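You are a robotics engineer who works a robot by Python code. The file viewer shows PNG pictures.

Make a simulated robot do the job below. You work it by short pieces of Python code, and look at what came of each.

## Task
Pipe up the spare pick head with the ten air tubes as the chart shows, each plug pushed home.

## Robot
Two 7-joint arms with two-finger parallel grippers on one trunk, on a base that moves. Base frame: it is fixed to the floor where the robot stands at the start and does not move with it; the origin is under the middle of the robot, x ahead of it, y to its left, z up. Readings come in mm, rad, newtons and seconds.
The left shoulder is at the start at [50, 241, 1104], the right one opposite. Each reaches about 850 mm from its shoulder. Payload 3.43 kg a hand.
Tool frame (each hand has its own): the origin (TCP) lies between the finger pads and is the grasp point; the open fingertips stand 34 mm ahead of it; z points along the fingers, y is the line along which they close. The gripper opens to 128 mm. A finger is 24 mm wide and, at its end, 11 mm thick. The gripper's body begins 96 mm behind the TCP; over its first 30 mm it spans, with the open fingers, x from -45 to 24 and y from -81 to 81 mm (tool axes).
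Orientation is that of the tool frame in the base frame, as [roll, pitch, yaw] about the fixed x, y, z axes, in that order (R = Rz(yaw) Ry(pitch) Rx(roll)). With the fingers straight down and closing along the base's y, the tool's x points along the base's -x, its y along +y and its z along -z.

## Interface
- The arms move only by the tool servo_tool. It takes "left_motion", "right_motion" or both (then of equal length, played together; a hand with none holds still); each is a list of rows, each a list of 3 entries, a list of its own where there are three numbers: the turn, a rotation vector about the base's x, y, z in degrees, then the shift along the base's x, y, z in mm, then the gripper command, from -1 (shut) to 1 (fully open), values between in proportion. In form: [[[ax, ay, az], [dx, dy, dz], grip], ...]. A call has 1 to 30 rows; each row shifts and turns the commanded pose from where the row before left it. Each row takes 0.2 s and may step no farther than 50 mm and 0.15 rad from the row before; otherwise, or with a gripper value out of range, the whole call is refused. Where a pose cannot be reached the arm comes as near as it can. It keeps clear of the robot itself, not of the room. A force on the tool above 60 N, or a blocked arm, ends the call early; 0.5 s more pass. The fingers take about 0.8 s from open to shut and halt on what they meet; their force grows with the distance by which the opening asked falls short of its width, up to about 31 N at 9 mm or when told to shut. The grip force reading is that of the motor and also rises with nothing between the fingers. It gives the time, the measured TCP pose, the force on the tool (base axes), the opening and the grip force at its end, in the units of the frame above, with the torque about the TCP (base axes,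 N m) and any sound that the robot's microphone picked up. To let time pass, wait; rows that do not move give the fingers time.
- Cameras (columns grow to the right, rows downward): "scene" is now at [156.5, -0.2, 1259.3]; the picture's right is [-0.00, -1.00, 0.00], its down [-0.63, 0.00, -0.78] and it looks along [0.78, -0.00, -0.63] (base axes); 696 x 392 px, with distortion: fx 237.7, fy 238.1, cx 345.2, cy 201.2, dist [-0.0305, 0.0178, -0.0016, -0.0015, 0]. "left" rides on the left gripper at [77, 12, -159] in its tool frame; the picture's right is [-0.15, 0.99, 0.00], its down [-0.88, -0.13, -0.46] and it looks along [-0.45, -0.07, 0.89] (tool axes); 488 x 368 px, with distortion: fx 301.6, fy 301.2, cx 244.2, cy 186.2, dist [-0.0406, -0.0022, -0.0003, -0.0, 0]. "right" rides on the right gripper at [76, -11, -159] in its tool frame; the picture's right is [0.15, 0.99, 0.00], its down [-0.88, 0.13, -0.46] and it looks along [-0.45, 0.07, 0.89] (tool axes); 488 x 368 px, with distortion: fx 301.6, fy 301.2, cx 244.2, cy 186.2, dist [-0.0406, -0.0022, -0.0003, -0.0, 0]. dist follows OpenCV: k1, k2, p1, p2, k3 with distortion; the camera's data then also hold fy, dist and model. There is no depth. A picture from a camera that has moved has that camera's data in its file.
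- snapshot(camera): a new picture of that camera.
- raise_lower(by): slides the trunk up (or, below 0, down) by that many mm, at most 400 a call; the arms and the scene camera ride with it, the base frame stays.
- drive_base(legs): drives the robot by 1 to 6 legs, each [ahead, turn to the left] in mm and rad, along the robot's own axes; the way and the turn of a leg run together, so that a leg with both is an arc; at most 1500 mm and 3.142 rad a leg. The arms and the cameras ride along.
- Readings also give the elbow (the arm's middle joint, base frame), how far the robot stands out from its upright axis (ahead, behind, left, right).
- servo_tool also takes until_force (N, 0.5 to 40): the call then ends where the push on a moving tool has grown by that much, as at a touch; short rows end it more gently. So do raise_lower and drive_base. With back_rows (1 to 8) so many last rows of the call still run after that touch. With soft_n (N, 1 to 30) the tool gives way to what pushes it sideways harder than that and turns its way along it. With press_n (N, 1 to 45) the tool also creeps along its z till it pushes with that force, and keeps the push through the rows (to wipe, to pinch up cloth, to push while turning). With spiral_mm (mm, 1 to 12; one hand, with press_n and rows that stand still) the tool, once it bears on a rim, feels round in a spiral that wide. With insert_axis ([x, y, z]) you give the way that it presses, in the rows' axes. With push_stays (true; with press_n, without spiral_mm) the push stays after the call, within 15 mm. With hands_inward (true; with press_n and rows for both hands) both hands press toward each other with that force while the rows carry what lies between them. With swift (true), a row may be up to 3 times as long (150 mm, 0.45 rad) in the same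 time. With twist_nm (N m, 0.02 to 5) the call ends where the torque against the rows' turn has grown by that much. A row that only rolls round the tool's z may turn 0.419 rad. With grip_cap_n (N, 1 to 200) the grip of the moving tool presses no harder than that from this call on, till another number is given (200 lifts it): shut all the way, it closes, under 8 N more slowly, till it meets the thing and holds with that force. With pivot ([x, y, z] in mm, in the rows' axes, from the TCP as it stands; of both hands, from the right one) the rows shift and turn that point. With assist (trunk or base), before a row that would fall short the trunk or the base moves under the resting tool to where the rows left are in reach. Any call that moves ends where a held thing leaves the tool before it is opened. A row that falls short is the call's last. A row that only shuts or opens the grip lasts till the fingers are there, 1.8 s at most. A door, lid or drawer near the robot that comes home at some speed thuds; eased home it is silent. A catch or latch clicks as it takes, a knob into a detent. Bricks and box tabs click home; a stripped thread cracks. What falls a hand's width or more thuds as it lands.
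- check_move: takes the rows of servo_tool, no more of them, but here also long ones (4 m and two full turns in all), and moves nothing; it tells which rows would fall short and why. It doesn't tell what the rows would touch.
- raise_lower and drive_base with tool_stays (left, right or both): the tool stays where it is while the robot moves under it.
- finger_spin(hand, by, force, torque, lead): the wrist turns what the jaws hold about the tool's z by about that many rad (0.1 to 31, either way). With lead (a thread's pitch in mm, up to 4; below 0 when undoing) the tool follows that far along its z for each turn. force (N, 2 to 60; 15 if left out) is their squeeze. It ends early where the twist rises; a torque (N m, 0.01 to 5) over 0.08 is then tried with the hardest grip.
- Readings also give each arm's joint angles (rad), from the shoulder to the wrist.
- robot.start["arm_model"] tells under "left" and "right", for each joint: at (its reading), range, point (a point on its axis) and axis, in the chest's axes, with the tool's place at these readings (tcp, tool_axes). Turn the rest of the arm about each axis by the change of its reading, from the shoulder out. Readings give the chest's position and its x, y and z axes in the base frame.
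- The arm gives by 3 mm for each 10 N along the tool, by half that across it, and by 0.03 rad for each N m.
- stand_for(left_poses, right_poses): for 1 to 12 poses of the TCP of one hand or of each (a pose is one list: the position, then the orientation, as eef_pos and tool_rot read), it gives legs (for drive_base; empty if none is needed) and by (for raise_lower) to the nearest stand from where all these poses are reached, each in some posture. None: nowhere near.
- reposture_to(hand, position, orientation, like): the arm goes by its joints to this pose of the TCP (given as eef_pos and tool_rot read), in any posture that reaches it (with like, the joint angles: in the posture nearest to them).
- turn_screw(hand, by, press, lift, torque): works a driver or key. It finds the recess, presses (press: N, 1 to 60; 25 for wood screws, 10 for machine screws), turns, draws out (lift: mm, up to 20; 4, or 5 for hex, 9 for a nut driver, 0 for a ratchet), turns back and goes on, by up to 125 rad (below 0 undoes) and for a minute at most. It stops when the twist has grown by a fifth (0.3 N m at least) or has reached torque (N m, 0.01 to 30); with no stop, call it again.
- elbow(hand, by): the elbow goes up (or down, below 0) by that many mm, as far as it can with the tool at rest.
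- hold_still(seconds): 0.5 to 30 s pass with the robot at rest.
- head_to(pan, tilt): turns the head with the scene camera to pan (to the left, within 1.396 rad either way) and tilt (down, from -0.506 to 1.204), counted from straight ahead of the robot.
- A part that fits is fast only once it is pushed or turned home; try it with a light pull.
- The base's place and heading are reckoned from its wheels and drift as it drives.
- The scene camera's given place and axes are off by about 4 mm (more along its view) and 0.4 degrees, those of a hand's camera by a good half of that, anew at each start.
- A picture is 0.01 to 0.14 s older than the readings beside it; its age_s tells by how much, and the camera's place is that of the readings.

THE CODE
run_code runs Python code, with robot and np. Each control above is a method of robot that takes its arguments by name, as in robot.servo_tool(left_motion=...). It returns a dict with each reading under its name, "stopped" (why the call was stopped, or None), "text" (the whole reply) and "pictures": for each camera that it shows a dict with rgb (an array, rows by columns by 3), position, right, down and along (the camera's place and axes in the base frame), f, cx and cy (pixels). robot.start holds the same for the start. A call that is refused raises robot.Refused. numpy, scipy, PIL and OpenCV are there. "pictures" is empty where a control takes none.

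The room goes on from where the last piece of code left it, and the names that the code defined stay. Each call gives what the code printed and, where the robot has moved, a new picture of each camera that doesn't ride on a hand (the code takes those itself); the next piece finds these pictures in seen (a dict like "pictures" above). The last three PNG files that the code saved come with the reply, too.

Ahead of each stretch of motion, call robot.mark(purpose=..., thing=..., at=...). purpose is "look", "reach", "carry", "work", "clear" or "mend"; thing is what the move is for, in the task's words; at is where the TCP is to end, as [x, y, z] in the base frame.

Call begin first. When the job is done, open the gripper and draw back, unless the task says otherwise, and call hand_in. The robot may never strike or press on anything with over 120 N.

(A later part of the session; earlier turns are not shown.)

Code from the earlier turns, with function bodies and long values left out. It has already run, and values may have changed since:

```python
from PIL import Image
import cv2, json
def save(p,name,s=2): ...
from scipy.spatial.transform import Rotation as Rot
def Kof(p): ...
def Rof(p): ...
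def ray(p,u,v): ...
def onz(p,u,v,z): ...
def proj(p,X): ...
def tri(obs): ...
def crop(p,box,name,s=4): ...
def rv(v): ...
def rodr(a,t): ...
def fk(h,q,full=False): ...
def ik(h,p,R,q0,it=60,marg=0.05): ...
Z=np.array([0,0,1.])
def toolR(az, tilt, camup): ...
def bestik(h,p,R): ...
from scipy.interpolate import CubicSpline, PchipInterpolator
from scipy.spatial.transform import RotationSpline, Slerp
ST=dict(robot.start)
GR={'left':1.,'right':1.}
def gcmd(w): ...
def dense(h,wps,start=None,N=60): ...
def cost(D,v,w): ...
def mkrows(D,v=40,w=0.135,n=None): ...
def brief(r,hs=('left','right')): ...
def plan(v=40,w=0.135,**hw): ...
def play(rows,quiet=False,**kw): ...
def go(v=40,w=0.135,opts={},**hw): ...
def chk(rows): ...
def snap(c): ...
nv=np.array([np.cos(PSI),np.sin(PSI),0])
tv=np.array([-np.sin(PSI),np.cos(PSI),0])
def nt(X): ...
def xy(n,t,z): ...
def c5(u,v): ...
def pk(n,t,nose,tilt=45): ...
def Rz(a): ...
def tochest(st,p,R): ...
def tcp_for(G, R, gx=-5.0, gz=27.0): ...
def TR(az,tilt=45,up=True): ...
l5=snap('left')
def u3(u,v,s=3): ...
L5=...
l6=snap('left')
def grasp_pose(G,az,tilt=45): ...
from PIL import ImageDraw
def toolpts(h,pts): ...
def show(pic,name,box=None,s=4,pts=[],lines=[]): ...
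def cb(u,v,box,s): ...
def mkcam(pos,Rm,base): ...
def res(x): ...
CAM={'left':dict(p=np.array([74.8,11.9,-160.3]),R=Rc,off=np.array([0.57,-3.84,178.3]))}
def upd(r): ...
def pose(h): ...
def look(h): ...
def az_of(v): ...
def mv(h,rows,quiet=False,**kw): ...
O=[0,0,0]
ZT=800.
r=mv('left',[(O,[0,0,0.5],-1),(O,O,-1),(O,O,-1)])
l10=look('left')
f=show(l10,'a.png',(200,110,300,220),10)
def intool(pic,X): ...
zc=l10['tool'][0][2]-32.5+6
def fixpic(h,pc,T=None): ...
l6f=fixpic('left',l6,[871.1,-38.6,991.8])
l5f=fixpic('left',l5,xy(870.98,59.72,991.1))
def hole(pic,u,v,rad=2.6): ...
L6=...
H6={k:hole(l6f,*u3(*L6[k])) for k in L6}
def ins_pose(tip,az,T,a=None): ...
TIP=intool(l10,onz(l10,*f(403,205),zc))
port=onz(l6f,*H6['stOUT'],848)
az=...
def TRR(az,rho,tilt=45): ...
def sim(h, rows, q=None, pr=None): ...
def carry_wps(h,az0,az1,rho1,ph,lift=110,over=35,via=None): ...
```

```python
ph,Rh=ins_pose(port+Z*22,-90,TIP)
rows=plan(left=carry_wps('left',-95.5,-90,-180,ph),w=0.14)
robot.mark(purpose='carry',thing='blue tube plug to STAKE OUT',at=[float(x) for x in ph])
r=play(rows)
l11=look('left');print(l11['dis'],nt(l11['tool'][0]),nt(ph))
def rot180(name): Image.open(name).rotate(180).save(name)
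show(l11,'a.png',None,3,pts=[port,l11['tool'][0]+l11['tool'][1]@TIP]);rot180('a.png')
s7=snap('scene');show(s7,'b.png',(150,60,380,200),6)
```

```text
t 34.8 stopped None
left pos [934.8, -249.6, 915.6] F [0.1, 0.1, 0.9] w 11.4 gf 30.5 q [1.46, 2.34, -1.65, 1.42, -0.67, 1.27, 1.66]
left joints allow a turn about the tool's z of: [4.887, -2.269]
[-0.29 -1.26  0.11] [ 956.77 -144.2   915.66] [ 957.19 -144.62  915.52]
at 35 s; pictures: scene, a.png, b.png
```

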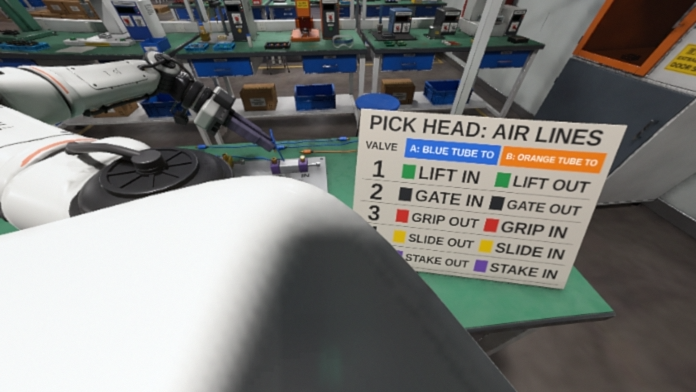

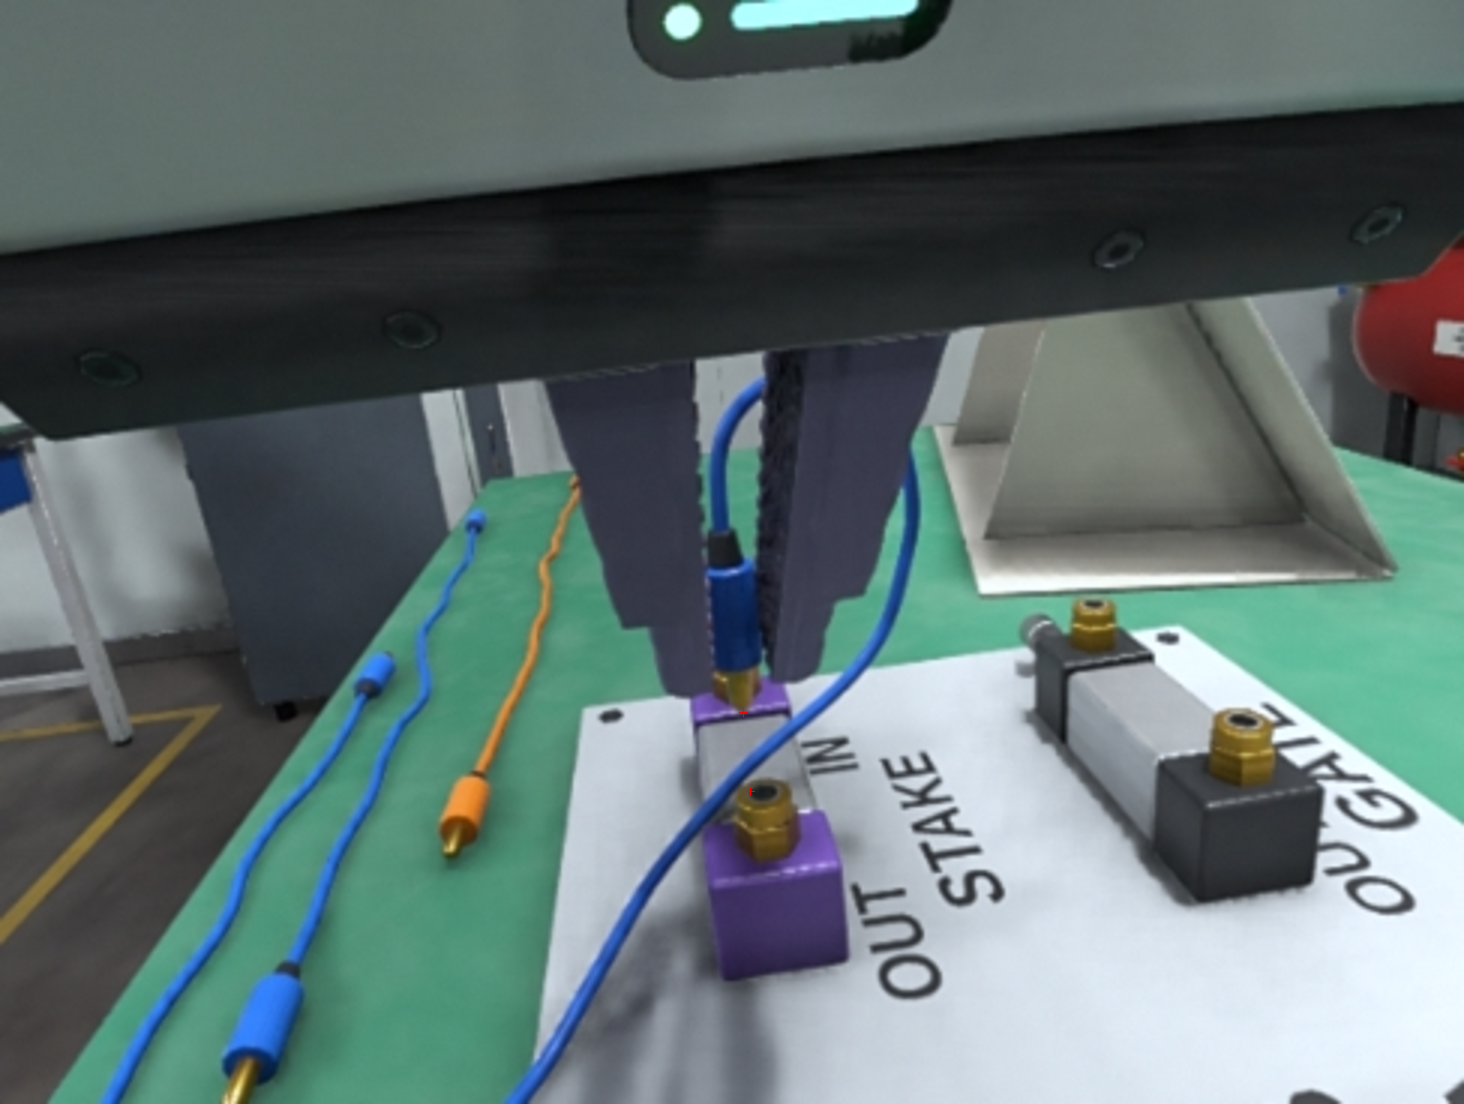

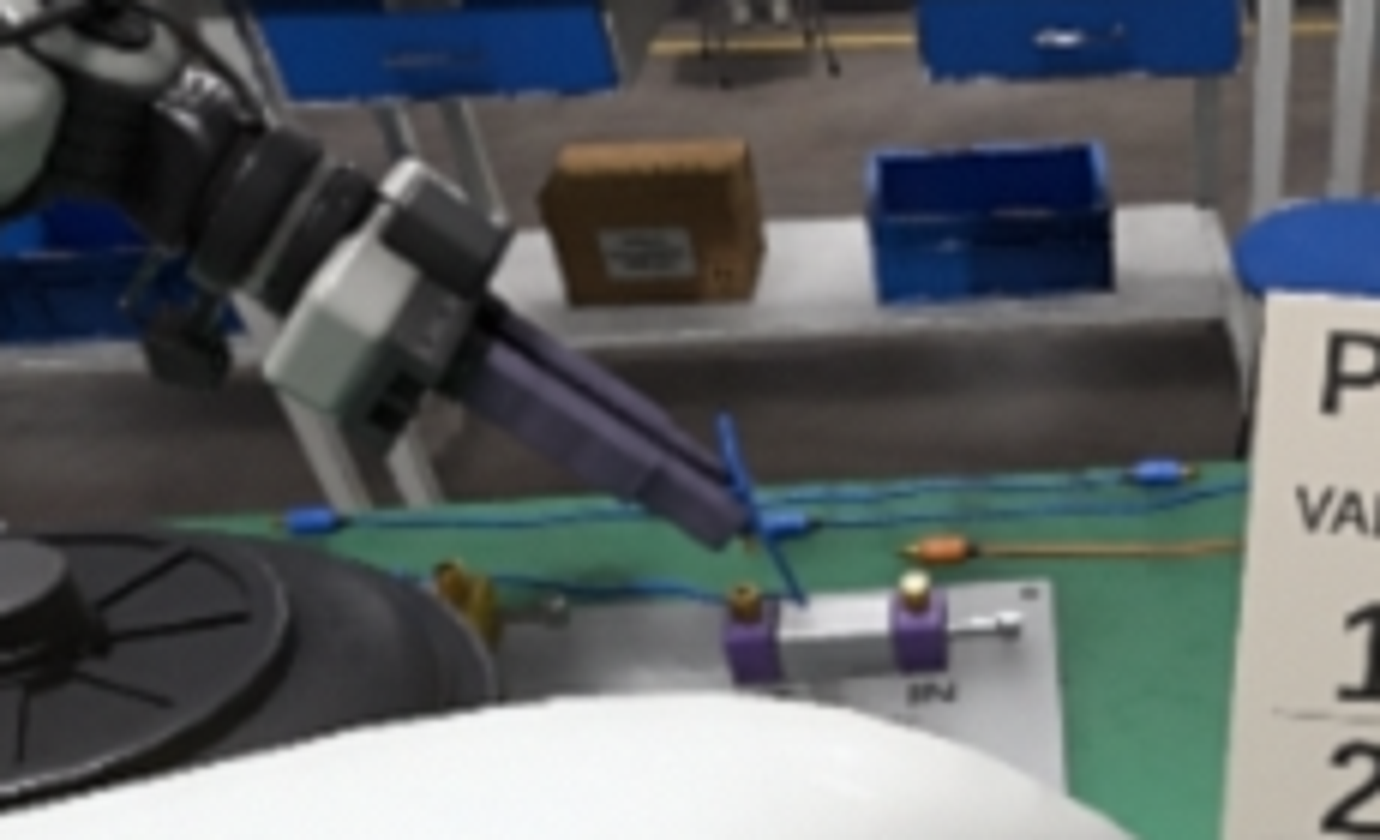

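```python
def r180(u,v,s=3,W=488,H=368): return (W*s-1-u+.5)/s-.5,(H*s-1-v+.5)/s-.5
box=(205,80,275,200)
show(l11,'a.png',box,10,pts=[port,l11['tool'][0]+l11['tool'][1]@TIP]);rot180('a.png')
for k,a in dict(stOUT=(764,791),gaOUT=(1243,719)).items():
    uv=hole(l11,*r180(*a),3);print(k,np.array(uv)-r180(*a))
    for pc,hh in ((l6f,H6[k]),(l5f,hole(l5f,*u3(*L5[k])))):
        X,e=tri([(l11,*uv),(pc,*hh)]);print('  ',nt(X),e)
for k,a,b in [('F3l',(465,808),(359,126)),('F2l',(264,1020),(285,284))]:
    X,e=tri([(l11,*r180(*a)),(l6f,*u3(*b))]);print(k,nt(X),e)
for k,a,b in [('screw',(611,715),(449,45))]:
    X,e=tri([(l11,*r180(*a)),(l6f,*u3(*b))]);print(k,nt(X),e)
o,d=ray(s7,*cb(745,592,(150,60),6));X=o+d*(957-o@nv)/(d@nv);print('port scene',nt(X))
o,d=ray(s7,*cb(749,543,(150,60),6));X=o+d*(957-o@nv)/(d@nv);print('tip scene',nt(X))
print(nt(l11['tool'][0]+l11['tool'][1]@TIP))
```

```text
stOUT [ 0.37 -0.38]
   [ 954.88 -166.85  851.28] [1.3, 1.3]
   [ 955.1  -161.46  854.55] [1.0, 1.0]
gaOUT [ 0.04 -0.31]
   [ 833.92 -162.57  853.21] [1.5, 1.5]
   [ 835.45 -159.91  854.47] [1.0, 1.0]
F3l [1057.64 -275.37  791.41] [1.9, 1.9]
F2l [1095.57 -181.07  791.89] [0.4, 0.4]
screw [1001.26 -304.09  806.01] [1.6, 1.6]
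port scene [ 957.   -157.05  848.72]
tip scene [ 957.   -164.53  875.54]
[ 956.49 -171.06  870.23]
at 35 s; pictures: a.png
```

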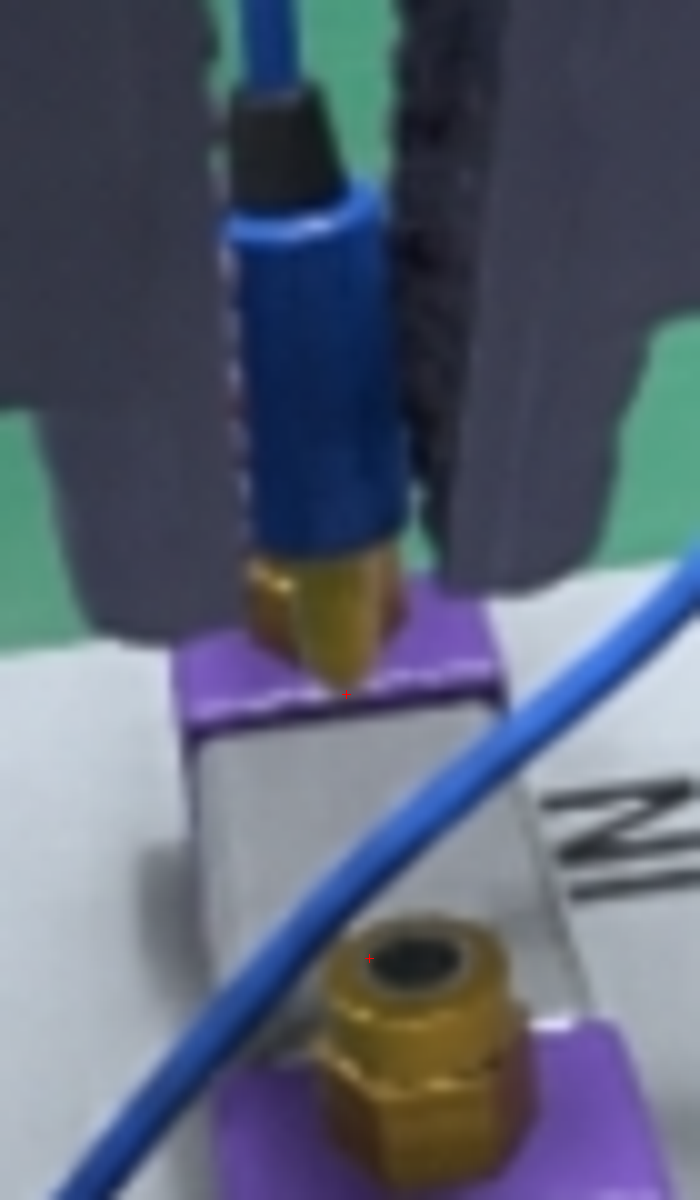

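```python
uv=hole(l11,*r180(764,791),3);o,d=ray(l11,*uv);port=o+d*(-164.5-o@tv)/(d@tv);print(nt(port))
ph,Rh=ins_pose(port+Z*4,-90,TIP)
robot.mark(purpose='carry',thing='blue tube plug to STAKE OUT',at=[float(x) for x in ph])
r=go(left=[(ph+Z*5,Rh,-1),(ph,Rh,-1)],v=12)
l12=look('left');tipw=l12['tool'][0]+l12['tool'][1]@TIP;print(l12['dis'],nt(tipw))
show(l12,'a.png',box,10,pts=[port,tipw]);rot180('a.png')
s8=snap('scene');show(s8,'b.png',(250,130,310,180),16)
```

```text
[ 954.21 -164.5   851.58]
t 35.9 stopped None
left pos [933.2, -244.0, 900.7] F [-0.2, 0.3, 0.1] w 11.4 gf 30.7 q [1.48, 2.35, -1.7, 1.41, -0.67, 1.25, 1.63]
left joints allow a turn about the tool's z of: [4.887, -2.269]
[ 1.41 -0.14  0.18] [ 955.22 -164.98  855.33]
at 36 s; pictures: scene, a.png, b.png
```

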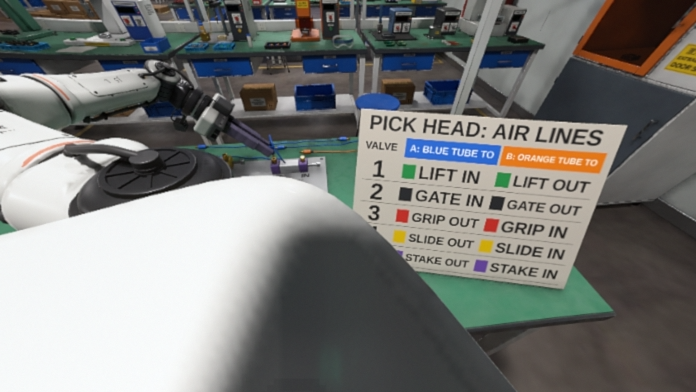

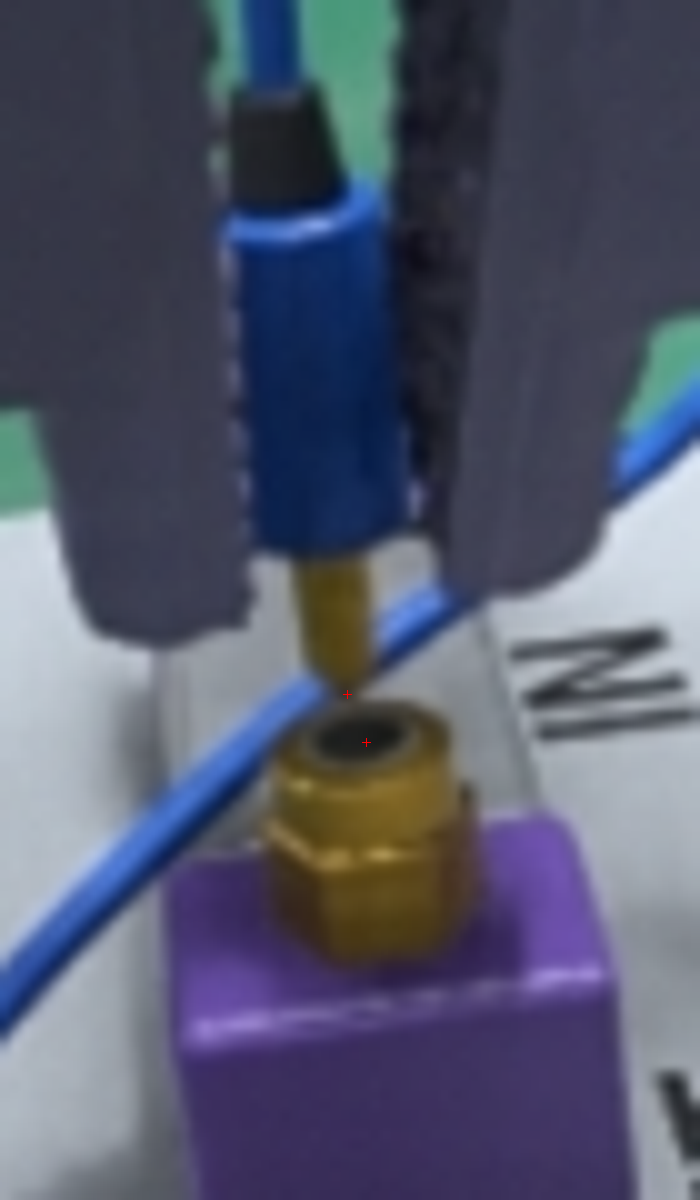

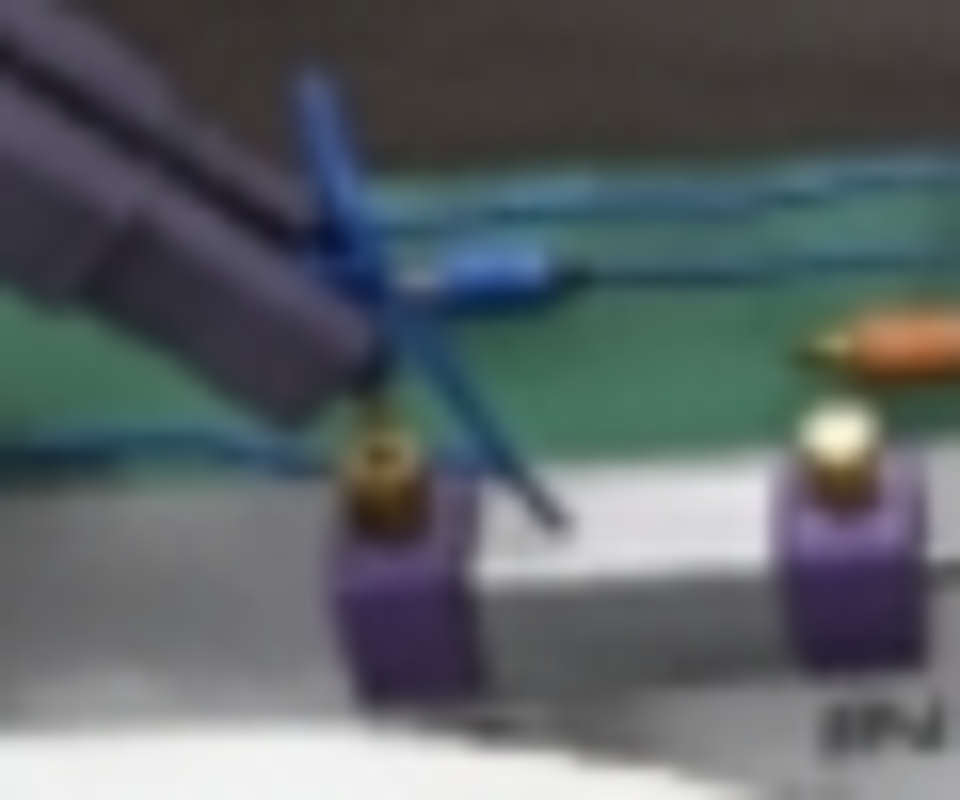

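```python
robot.mark(purpose='work',thing='push the blue plug home in STAKE OUT',at=[float(x) for x in ph-Z*16])
r=mv('left',[(O,O,-1)]*2,press_n=20,spiral_mm=4,insert_axis=[0,0,-1])
l13=look('left');tipw=l13['tool'][0]+l13['tool'][1]@TIP;print(l13['dis'],nt(tipw))
show(l13,'a.png',box,10,pts=[port,tipw]);rot180('a.png')
```

```text
t 40.8 stopped stopped in row 2 (left hand): it sank and bears again, or is held from two sides; the commanded pose is now the measured one
left pos [933.0, -240.7, 880.8] F [-2.3, 0.8, 4.2] w 11.4 gf 30.3 q [1.56, 2.34, -1.79, 1.35, -0.62, 1.26, 1.54]
left joints allow a turn about the tool's z of: [4.712, -2.269] | the left tool went since the first touch: [0.4, 2.3, -7.8] | heard: snap | stopped in row 2 (left hand): it sank and bears again, or is held from two sides; the commanded pose is now the measured one
[ 1.45 -1.02  1.17] [ 954.69 -165.38  837.99]
at 41 s; pictures: scene, a.png
```

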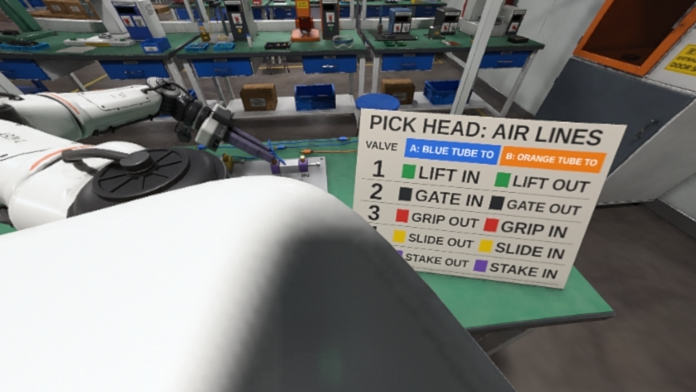

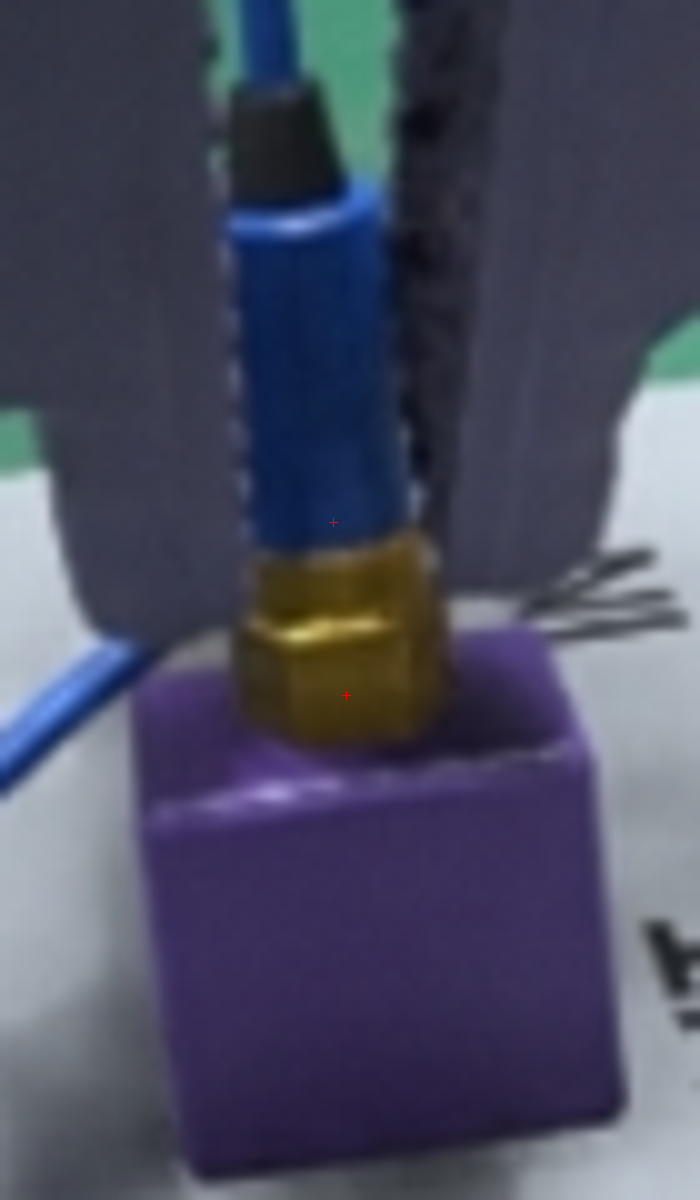

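```python
print(np.degrees(Rot.from_matrix(l13['tool'][1]@Rh.T).as_rotvec()),ST['left_ft_torque'])
robot.mark(purpose='work',thing='light pull on the blue plug in STAKE OUT',at=[float(x) for x in l13['tool'][0]+Z*3])
r=mv('left',[(O,[0,0,1.],-1)]*5,until_force=8)
l14=look('left');tipw=l14['tool'][0]+l14['tool'][1]@TIP;print(l14['dis'],nt(tipw),np.degrees(Rot.from_matrix(l14['tool'][1]@Rh.T).as_rotvec()))
show(l14,'a.png',box,8,pts=[port,tipw]);rot180('a.png')
```

```text
[-4.27  0.38 -0.07] [-0.06, 0.11, -0.09]
t 42.0 stopped None
left pos [933.2, -241.1, 881.1] F [-2.4, -0.2, -6.3] w 11.4 gf 31.1 q [1.55, 2.34, -1.78, 1.36, -0.63, 1.26, 1.55]
left joints allow a turn about the tool's z of: [4.887, -2.269]
[ 1.38 -2.92  1.86] [ 954.76 -166.23  838.31] [-3.62  0.57 -0.16]
at 42 s; pictures: scene, a.png
```

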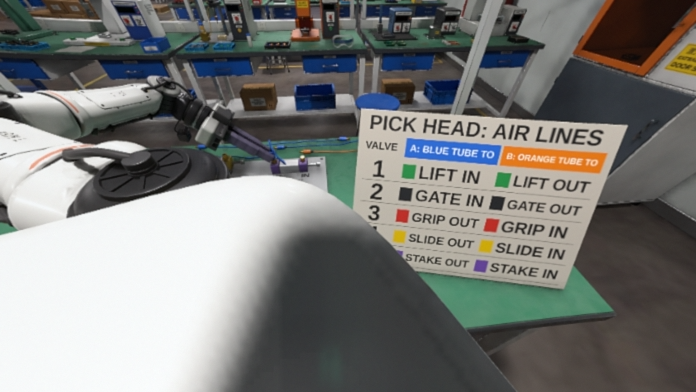

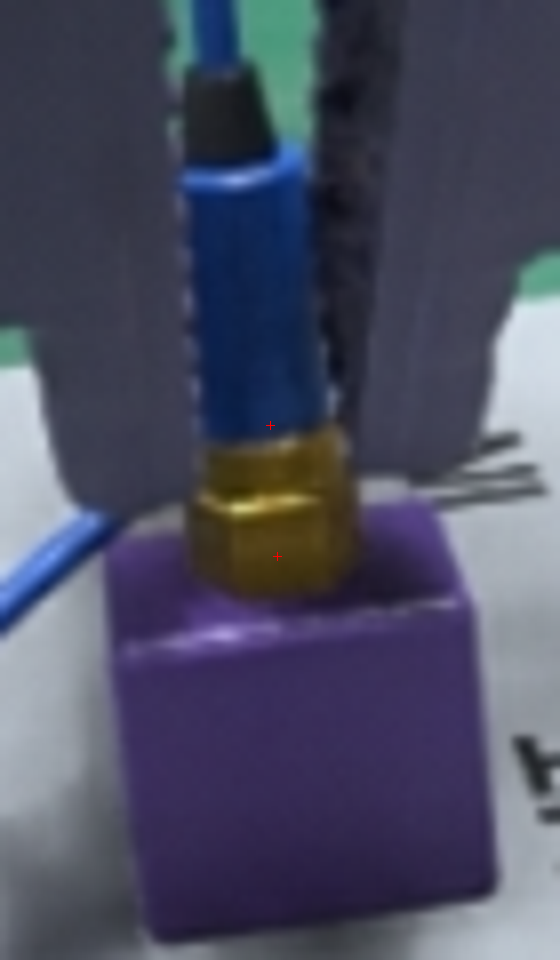

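```python
ZP=852.
PORT={'stOUT':xy(954.3,-164.8,ZP)}
sh=np.array([-2.0,1.5])
for k in H6:
    X=nt(onz(l6f,*H6[k],ZP));print(k,X)
def chestpose(p,R):
    Rb=np.array(ST['chest axes']).T;c=np.array(ST['chest position']);return Rb.T@(p-c),Rb.T@R
for nm,(n,t) in dict(A5=(819,-47),A4=(819,-12),B4=(856,-12),A1=(820,92),slOUT=(993,62),slIN=(993,-19),liIN=(955,290),liOUT=(955,210)).items():
    row=[]
    for azz in (-150,-120,-90,-60,-30,0,30,60,90):
        p,R=ins_pose(xy(n,t,ZP),azz,TIP);b=bestik('left',*chestpose(p,R))
        row.append('%4d: -  '%azz if b is None else '%4d:%.2f'%(azz,b[1]))
    print(nm,' '.join(row))
```

```text
B5 [857.2  -49.35 852.  ]
A5 [820.36 -48.65 852.  ]
B4 [857.68 -14.47 852.  ]
A4 [820.87 -13.77 852.  ]
B3 [858.2   20.41 852.  ]
A3 [821.46  20.93 852.  ]
B2 [858.89  54.99 852.  ]
A2 [821.11  55.51 852.  ]
slOUT [994.09  59.85 852.  ]
stOUT [ 955.73 -167.59  852.  ]
stIN [ 954.47 -249.12  852.  ]
gaOUT [ 834.31 -165.53  852.  ]
A5 -150:0.33 -120:0.32  -90:0.08  -60:0.24  -30:0.17    0: -     30: -     60: -     90:0.31
A4 -150:0.27 -120:0.31  -90:0.05  -60:0.20  -30:0.27    0: -     30: -     60: -     90:0.28
B4 -150:0.13 -120:0.29  -90:0.05  -60:0.21  -30:0.35    0: -     30: -     60:0.08   90:0.35
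A1 -150: -   -120: -    -90: -    -60:0.05  -30:0.22    0:0.23   30: -     60: -     90:0.09
slOUT -150: -   -120: -    -90: -    -60:0.11  -30:0.32    0:0.49   30:0.34   60:0.25   90:0.49
slIN -150: -   -120: -    -90:0.32  -60:0.29  -30:0.35    0:0.39   30:0.27   60:0.38   90:0.50
liIN -150: -   -120: -    -90: -    -60: -    -30: -      0:0.11   30:0.36   60:0.46   90:0.49
liOUT -150: -   -120: -    -90: -    -60: -    -30: -      0:0.30   30:0.47   60:0.32   90:0.38
at 42 s; pictures: none, as the robot has not moved
```

```python
def orient_wps(p0,R0,ctrl,R1,g,n=6,u0=0.,u1=1.):
    ctrl=np.array([p0]+list(ctrl));s=np.r_[0,np.cumsum(np.linalg.norm(np.diff(ctrl,axis=0),axis=1))];f=PchipInterpolator(s/s[-1],ctrl)
    S=Slerp([0,1],Rot.from_matrix(np.array([R0,R1])))
    return [(f(u),S(np.clip((u-u0)/(u1-u0),0,1)).as_matrix(),g) for u in np.linspace(0,1,n+1)[1:]]
GX,GZ=-7.95,29.95
def grasp_pose(G,az,tilt=45):
    R=TR(az,tilt,True); return G-R@np.array([GX,0,GZ]),R
p0,R0=pose('left')
pg,Rg=grasp_pose(xy(1055,50,ZT+6),90);hov=pg+Z*75
pb=p0-R0[:,2]*45
GR['left']=gcmd(21)
W=[(pb,R0,gcmd(21))]+orient_wps(pb,R0,[pb+xy(30,50,40),hov+xy(-15,-25,30),hov],Rg,gcmd(30))
rows=plan(left=W);chk(rows);print(sim('left',rows)[-1])
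```

```text
15 rows: every row is in reach
[   0.24    1.93   -1.07    1.08   -1.55    1.44    2.09    0.    787.24  -66.69 1194.89]
at 42 s; pictures: scene
```

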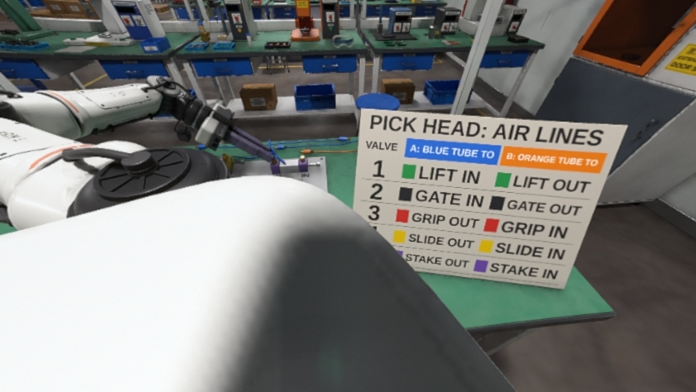

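```python
robot.mark(purpose='clear',thing='blue plug in STAKE OUT',at=[float(x) for x in pb])
r=mv('left',[(O,[0,0,-2.5],gcmd(21))],quiet=True)
robot.mark(purpose='reach',thing='blue tube (valve 5 A), second plug',at=[float(x) for x in pg])
r=go(left=W)
l15=look('left');print(l15['dis'],nt(l15['tool'][0]),nt(r['left_elbow']))
show(l15,'a.png',None,3)
s9=snap('scene');show(s9,'b.png',(150,60,380,200),6)
```

```text
t 46.4 stopped None
left pos [1051.9, -85.7, 909.3] F [0.6, -0.3, 0.7] w 29.6 gf 0.1 q [0.24, 1.93, -1.07, 1.08, -1.55, 1.44, 2.09]
left joints allow a turn about the tool's z of: [5.061, -0.873]
[ 1.63  1.45 -1.6 ] [1055.62   33.22  908.5 ] [ 787.55  -67.2  1195.  ]
at 46 s; pictures: scene, a.png, b.png
```

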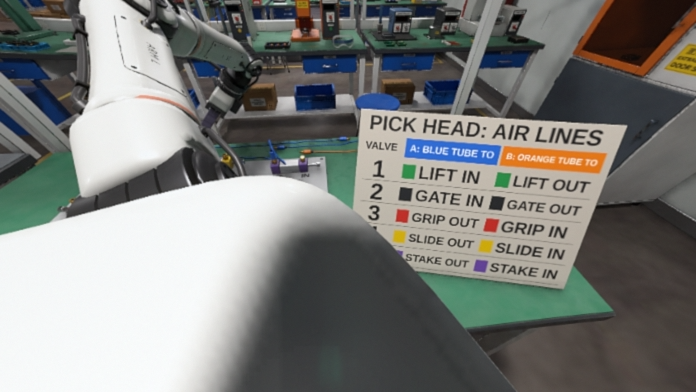

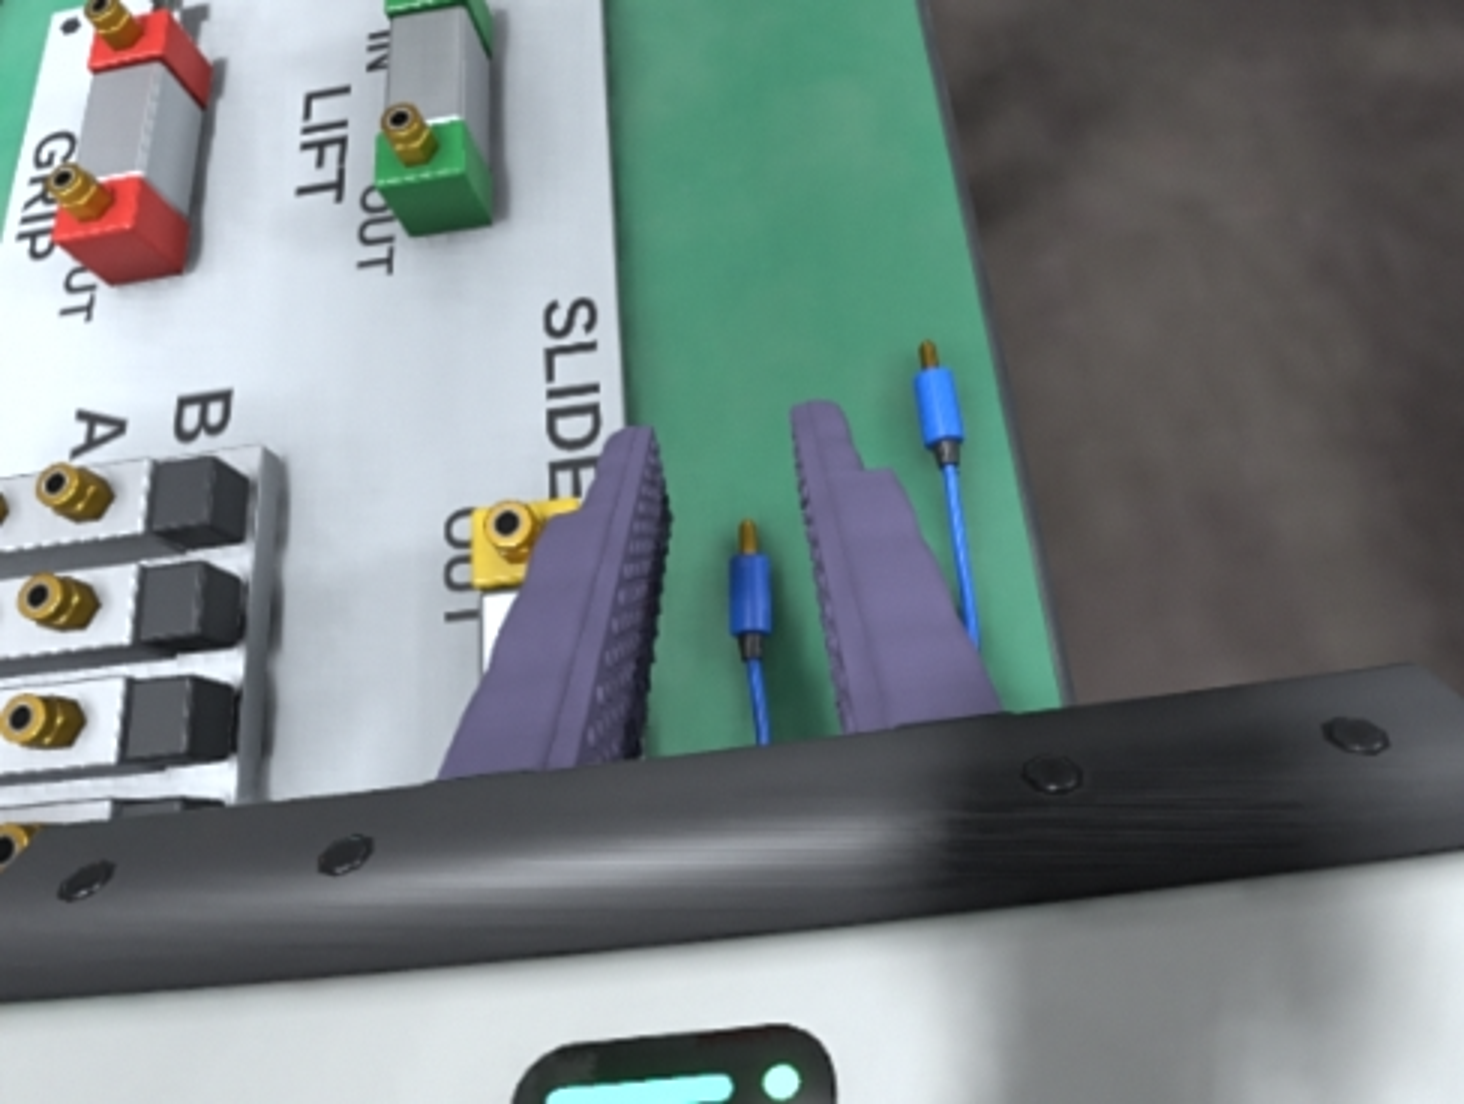

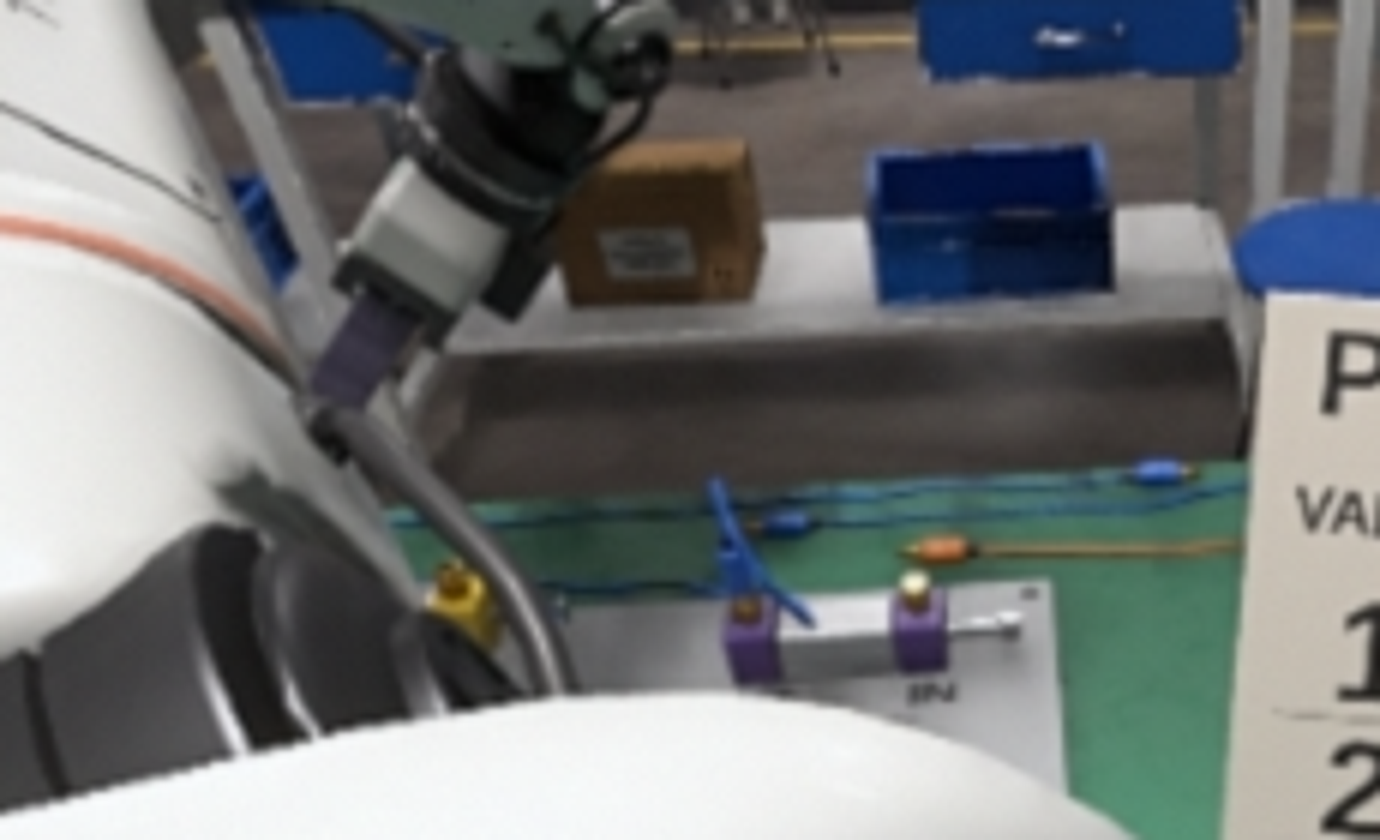

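```python
from scipy import ndimage as ndi
def rect(pic,C,half=40,res=0.25):
    g=np.arange(-half,half+res/2,res);A,B=np.meshgrid(g,g)   # columns: -t, rows: -n
    X=C[None,None,:]-A[...,None]*tv-B[...,None]*nv
    uv=proj(pic,X.reshape(-1,3)).reshape(A.shape+(2,)).astype(np.float32)
    return cv2.remap(pic['rgb'],uv[...,0],uv[...,1],cv2.INTER_CUBIC),X
def colmask(im,col):
    f=im.astype(float);R_,G_,B_=f[...,0],f[...,1],f[...,2];S=f.sum(-1)+1
    if col=='b': return ((B_-R_)/S>0.22)&((B_-G_)/S>0.07)&(B_>45)
    return ((R_-B_)/S>0.2)&((R_-G_)/S>0.065)&(R_>70)
def findplug(pic,C,col,azg,name='a.png',half=40,z=None):
    C=np.array(C,float);C[2]=ZT+6 if z is None else z
    im,X=rect(pic,C,half);m=colmask(im,col)
    m=ndi.binary_fill_holes(ndi.binary_closing(m,iterations=5))
    k=cv2.getStructuringElement(cv2.MORPH_ELLIPSE,(35,35));mo=cv2.morphologyEx(m.astype(np.uint8),cv2.MORPH_OPEN,k)
    lab,n=ndi.label(mo)
    if n==0: Image.fromarray(im).resize((800,800)).save(name);raise Exception('no plug')
    cs=[X[lab==i+1].mean(0) for i in range(n)];i=int(np.argmin([np.linalg.norm(c-C) for c in cs]));b=lab==i+1
    c=cs[i];Q=X[b]-c;w,V=np.linalg.eigh(Q.T@Q);a=V[:,-1]
    if a@(np.cos(np.radians(azg))*nv+np.sin(np.radians(azg))*tv)<0: a=-a
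    s=np.cross(Z,a)
    # refine the heading with the dark collar
    D=X-c;al=D@a;la=D@s;br=im.astype(float).max(-1);reg=(al<-13.5)&(al>-20)&(np.abs(la)<5.5)
    thr=np.percentile(br[reg],55);cm=reg&(br<thr);cc=X[cm].mean(0);a2=(c-cc)/np.linalg.norm(c-cc)
    L=Q@a;W_=Q@s
    out=im.copy();out[b&~ndi.binary_erosion(b)]=(255,255,0)
    I=Image.fromarray(out).resize((800,800),Image.BICUBIC);d=ImageDraw.Draw(I);px=lambda P:(400-(P-C)@tv*400/half,400-(P-C)@nv*400/half)
    d.line([px(c-20*a),px(c+24*a)],fill=(255,0,0));I.save(name)
    print('plug',nt(c),'az %.1f (collar %.1f)'%(az_of(a),az_of(a2)),'size %.1f x %.1f'%(np.ptp(L),np.ptp(W_)))
    return c,az_of(a)
c,azp=findplug(l15,onz(l15,*u3(750,592),ZT+6),'b',90)
print('F1l');findplug(l15,onz(l15,*u3(938,403),ZT+6),'b',90,'b.png')
L15=dict(B1=(57,484),B2=(36,597),B3=(17,718),slOUT=(507,523),liOUT=(399,117),grOUT=(62,179),grIN=(97,8))
H15={k:hole(l15,*u3(*L15[k]),3) for k in L15}
for k in H15:
    print(k,np.array(H15[k])-u3(*L15[k]),nt(onz(l15,*H15[k],ZP)),*( (nt(tri([(l15,*H15[k]),(l6f,*H6[k])])[0]),tri([(l15,*H15[k]),(l6f,*H6[k])])[1]) if k in H6 else ()))
```

```text
plug [1053.01   48.78  806.  ] az 85.0 (collar 88.7) size 25.4 x 13.9
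F1l
plug [1120.25  104.2   806.  ] az 88.1 (collar 87.6) size 27.0 x 14.3
B1 [-0.79 -0.37] [852.33  97.48 852.  ]
B2 [ 0.46 -0.53] [851.81  62.36 852.  ] [859.51  57.89 860.84] [1.2, 1.2]
B3 [ 1.  -0.2] [851.34  27.23 852.  ] [858.77  24.24 860.57] [1.2, 1.2]
slOUT [-0.17 -0.11] [991.87  64.64 852.  ] [992.78  61.68 856.74] [1.2, 1.2]
liOUT [-0.12  0.27] [958.44 212.32 852.  ]
grOUT [-0.06 -0.6 ] [836.28 214.74 852.  ]
grIN [ 0.18 -1.  ] [837.05 295.8  852.  ]
at 46 s; pictures: a.png, b.png
```

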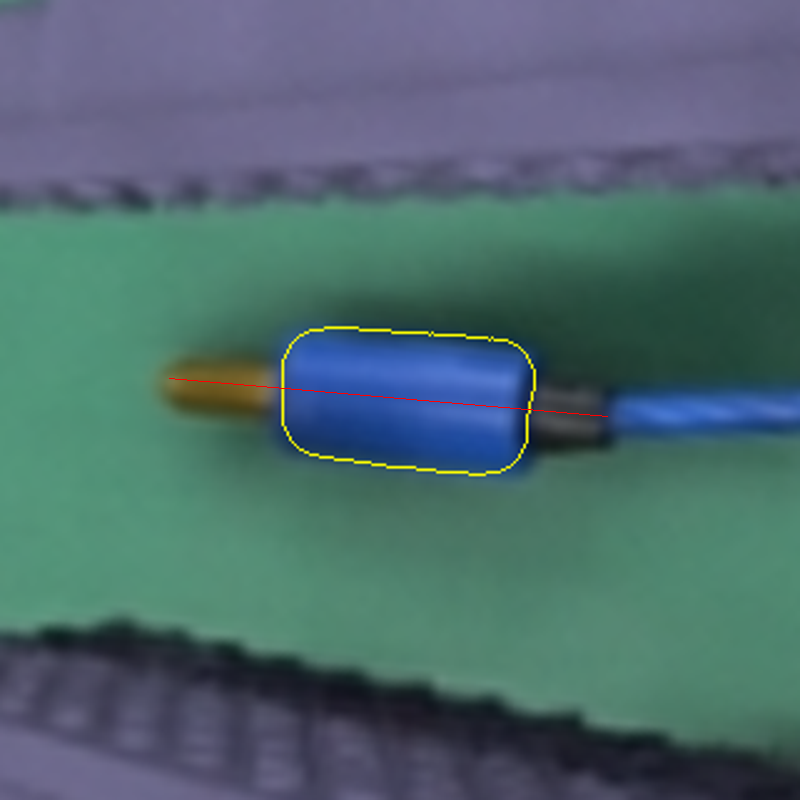

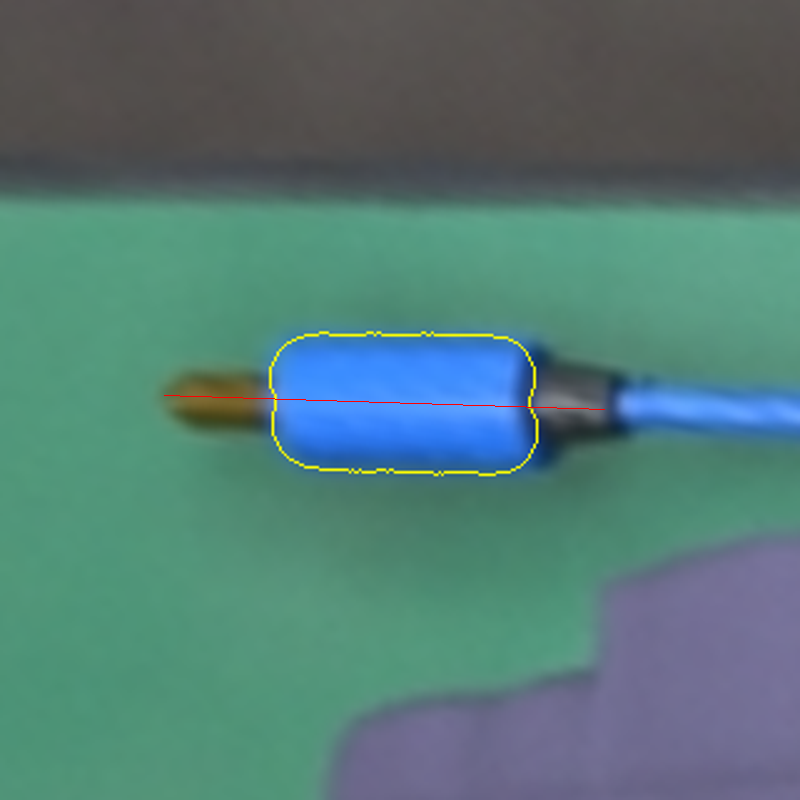

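```python
def dirn(az): return np.cos(np.radians(az))*nv+np.sin(np.radians(az))*tv
def pick(h,c,az,thing,wopen=22,dz=-0.5,azh=None):
    G=c-3*dirn(az);G[2]=ZT+6+dz
    p,R=grasp_pose(G,az if azh is None else azh);p0,R0=pose(h)
    W=[(p+Z*min(35,0.55*(p0[2]-p[2])),R,gcmd(wopen)),(p+Z*4,R,gcmd(wopen))]
    rows=plan(v=25,**{h:W});rows[h]+=[[O,[0,0,-2.5],gcmd(wopen)],[O,[0,0,-1.5],gcmd(wopen)]]
    t=robot.check_move(**{h+'_motion':rows[h]})['text']
    if 'every row is in reach' not in t: print(t);raise Exception('reach')
    robot.mark(purpose='reach',thing=thing,at=[float(x) for x in p])
    r=play(rows);pc=look(h);print('tcp',nt(pc['tool'][0]),'aim',nt(p));return pc
def grip(h):
    r=mv(h,[(O,O,-1)]);pc=look(h);print('tcp',nt(pc['tool'][0]));return pc
l16=pick('left',c,azp,'blue tube (valve 5 A), second plug')
show(l16,'a.png',(200,110,300,220),8)
```

```text
t 47.7 stopped None
left pos [1046.5, -87.7, 833.1] F [-1.3, -1.0, 3.6] w 22.7 gf 0.3 q [0.22, 1.84, -1.16, 1.14, -1.6, 1.27, 2.19]
left joints allow a turn about the tool's z of: [5.061, -0.698]
tcp [1051.25   29.75  832.57] aim [1051.4    30.29  832.3 ]
at 48 s; pictures: scene, a.png
```

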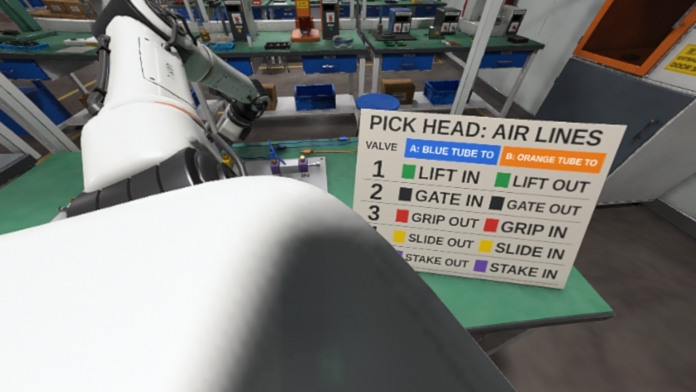

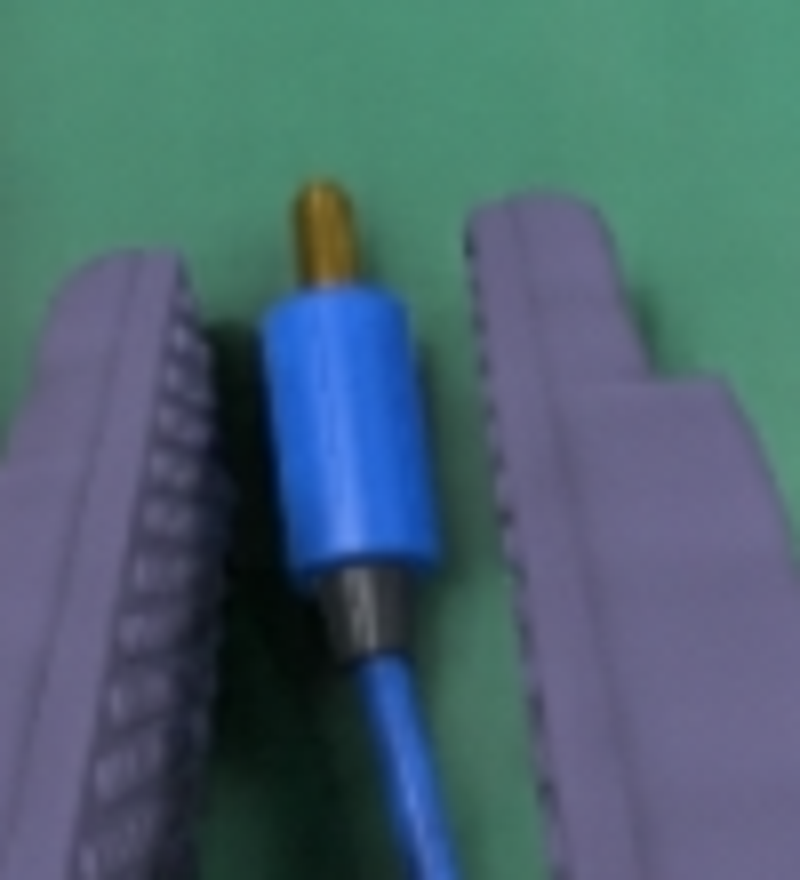

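```python
AX=np.array([1,0,1.])/np.sqrt(2)
def findtip(pic,h):
    # nose tip in the tool frame; the axis lies 6 mm over the finger's low corner
    c=mkcam(CAM[h]['p'],CAM[h]['R'],pic);G0=np.array([GX,0,GZ])
    al=np.arange(8,36,0.2);la=np.arange(-5,5.01,0.2);A,Lb=np.meshgrid(al,la)
    X=G0+A[...,None]*AX+Lb[...,None]*np.array([0,1.,0]);uv=proj(c,X.reshape(-1,3)).reshape(A.shape+(2,)).astype(np.float32)
    im=cv2.remap(pic['rgb'],uv[...,0],uv[...,1],cv2.INTER_CUBIC).astype(float);S=im.sum(-1)+1
    m=((im[...,0]-im[...,2])/S>0.12)&(im[...,0]>0.9*im[...,1])
    ok=np.where(m.sum(0)>=8)[0];e=ok.max();seg=m[:,max(0,e-35):e-8]
    y=(Lb[:,max(0,e-35):e-8]*seg).sum()/seg.sum()
    T=G0+al[e]*AX+[0,y,0];print('tip in tool',T,'along',round(al[e],1));return T
l17=grip('left');TIP=findtip(l17,'left');findtip(l10,'left')
ZV=860.
for k in ('A5','B5','A4','B4','A3','B3','A2','B2'): PORT[k]=onz(l6f,*H6[k],ZV);print(k,nt(PORT[k]))
def carry(h,ph,Rh,lift=120,over=35,via=None,u0=0.0,u1=0.95):
    p0,R0=pose(h);pb=p0+Z*30
    ctrl=([p0+Z*lift+(ph-p0)*[.25,.25,0]] if via is None else list(via))+[ph+Z*over]
    return [(pb,R0,-1)]+orient_wps(pb,R0,ctrl,Rh,-1,8,u0,u1)+[(ph,Rh,-1)]
for az1 in (-60,-95,-120):
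    ph,Rh=ins_pose(PORT['A5']+Z*12,az1,TIP)
    rows=plan(left=carry('left',ph,Rh,via=[xy(1020,-10,960),xy(920,-50,1020)]));chk(rows);print(sim('left',rows)[-1])
```

```text
t 48.7 stopped None
left pos [1048.0, -86.5, 832.3] F [-1.7, -1.2, 4.5] w 11.7 gf 31.1 q [0.21, 1.84, -1.16, 1.14, -1.61, 1.27, 2.2]
left joints allow a turn about the tool's z of: [5.061, -0.698]
tcp [1051.92   31.13  832.86]
tip in tool [11.57 -0.02 49.47] along 27.6
tip in tool [12.41 -0.46 50.31] along 28.8
A5 [821.35 -44.28 860.  ]
B5 [857.22 -44.96 860.  ]
A4 [821.85 -10.31 860.  ]
B4 [857.7  -10.99 860.  ]
A3 [822.43  23.48 860.  ]
B3 [858.2   22.97 860.  ]
A2 [822.08  57.16 860.  ]
B2 [858.87  56.65 860.  ]
16 rows: left hand would fall short: row 13, 14, 15, 16 (row 13: joint 2, 6 at its end (1 is at the shoulder); short by 31.0 mm and 0.14 rad; another posture of the arm reaches the last pose; with assist the robot looks for a place from which the rows are in reach)
[  2.58   2.57  -0.94   2.05  -1.51   2.01   2.35 278.97 634.    15.84 898.18]
15 rows: left hand would fall short: row 13, 14, 15 (row 13: joint 2, 6 at its end (1 is at the shoulder); short by 31.0 mm and 0.07 rad; another posture of the arm reaches the last pose; with assist the robot looks for a place from which the rows are in reach)
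[   1.45    2.57   -1.71    1.58   -0.68    1.5     1.38  136.4   600.32  114.18 1131.34]
16 rows: every row is in reach
[   1.39    2.49   -1.73    1.31   -0.69    1.76    1.04    0.    624.23  104.8  1142.74]
at 49 s; pictures: scene
```

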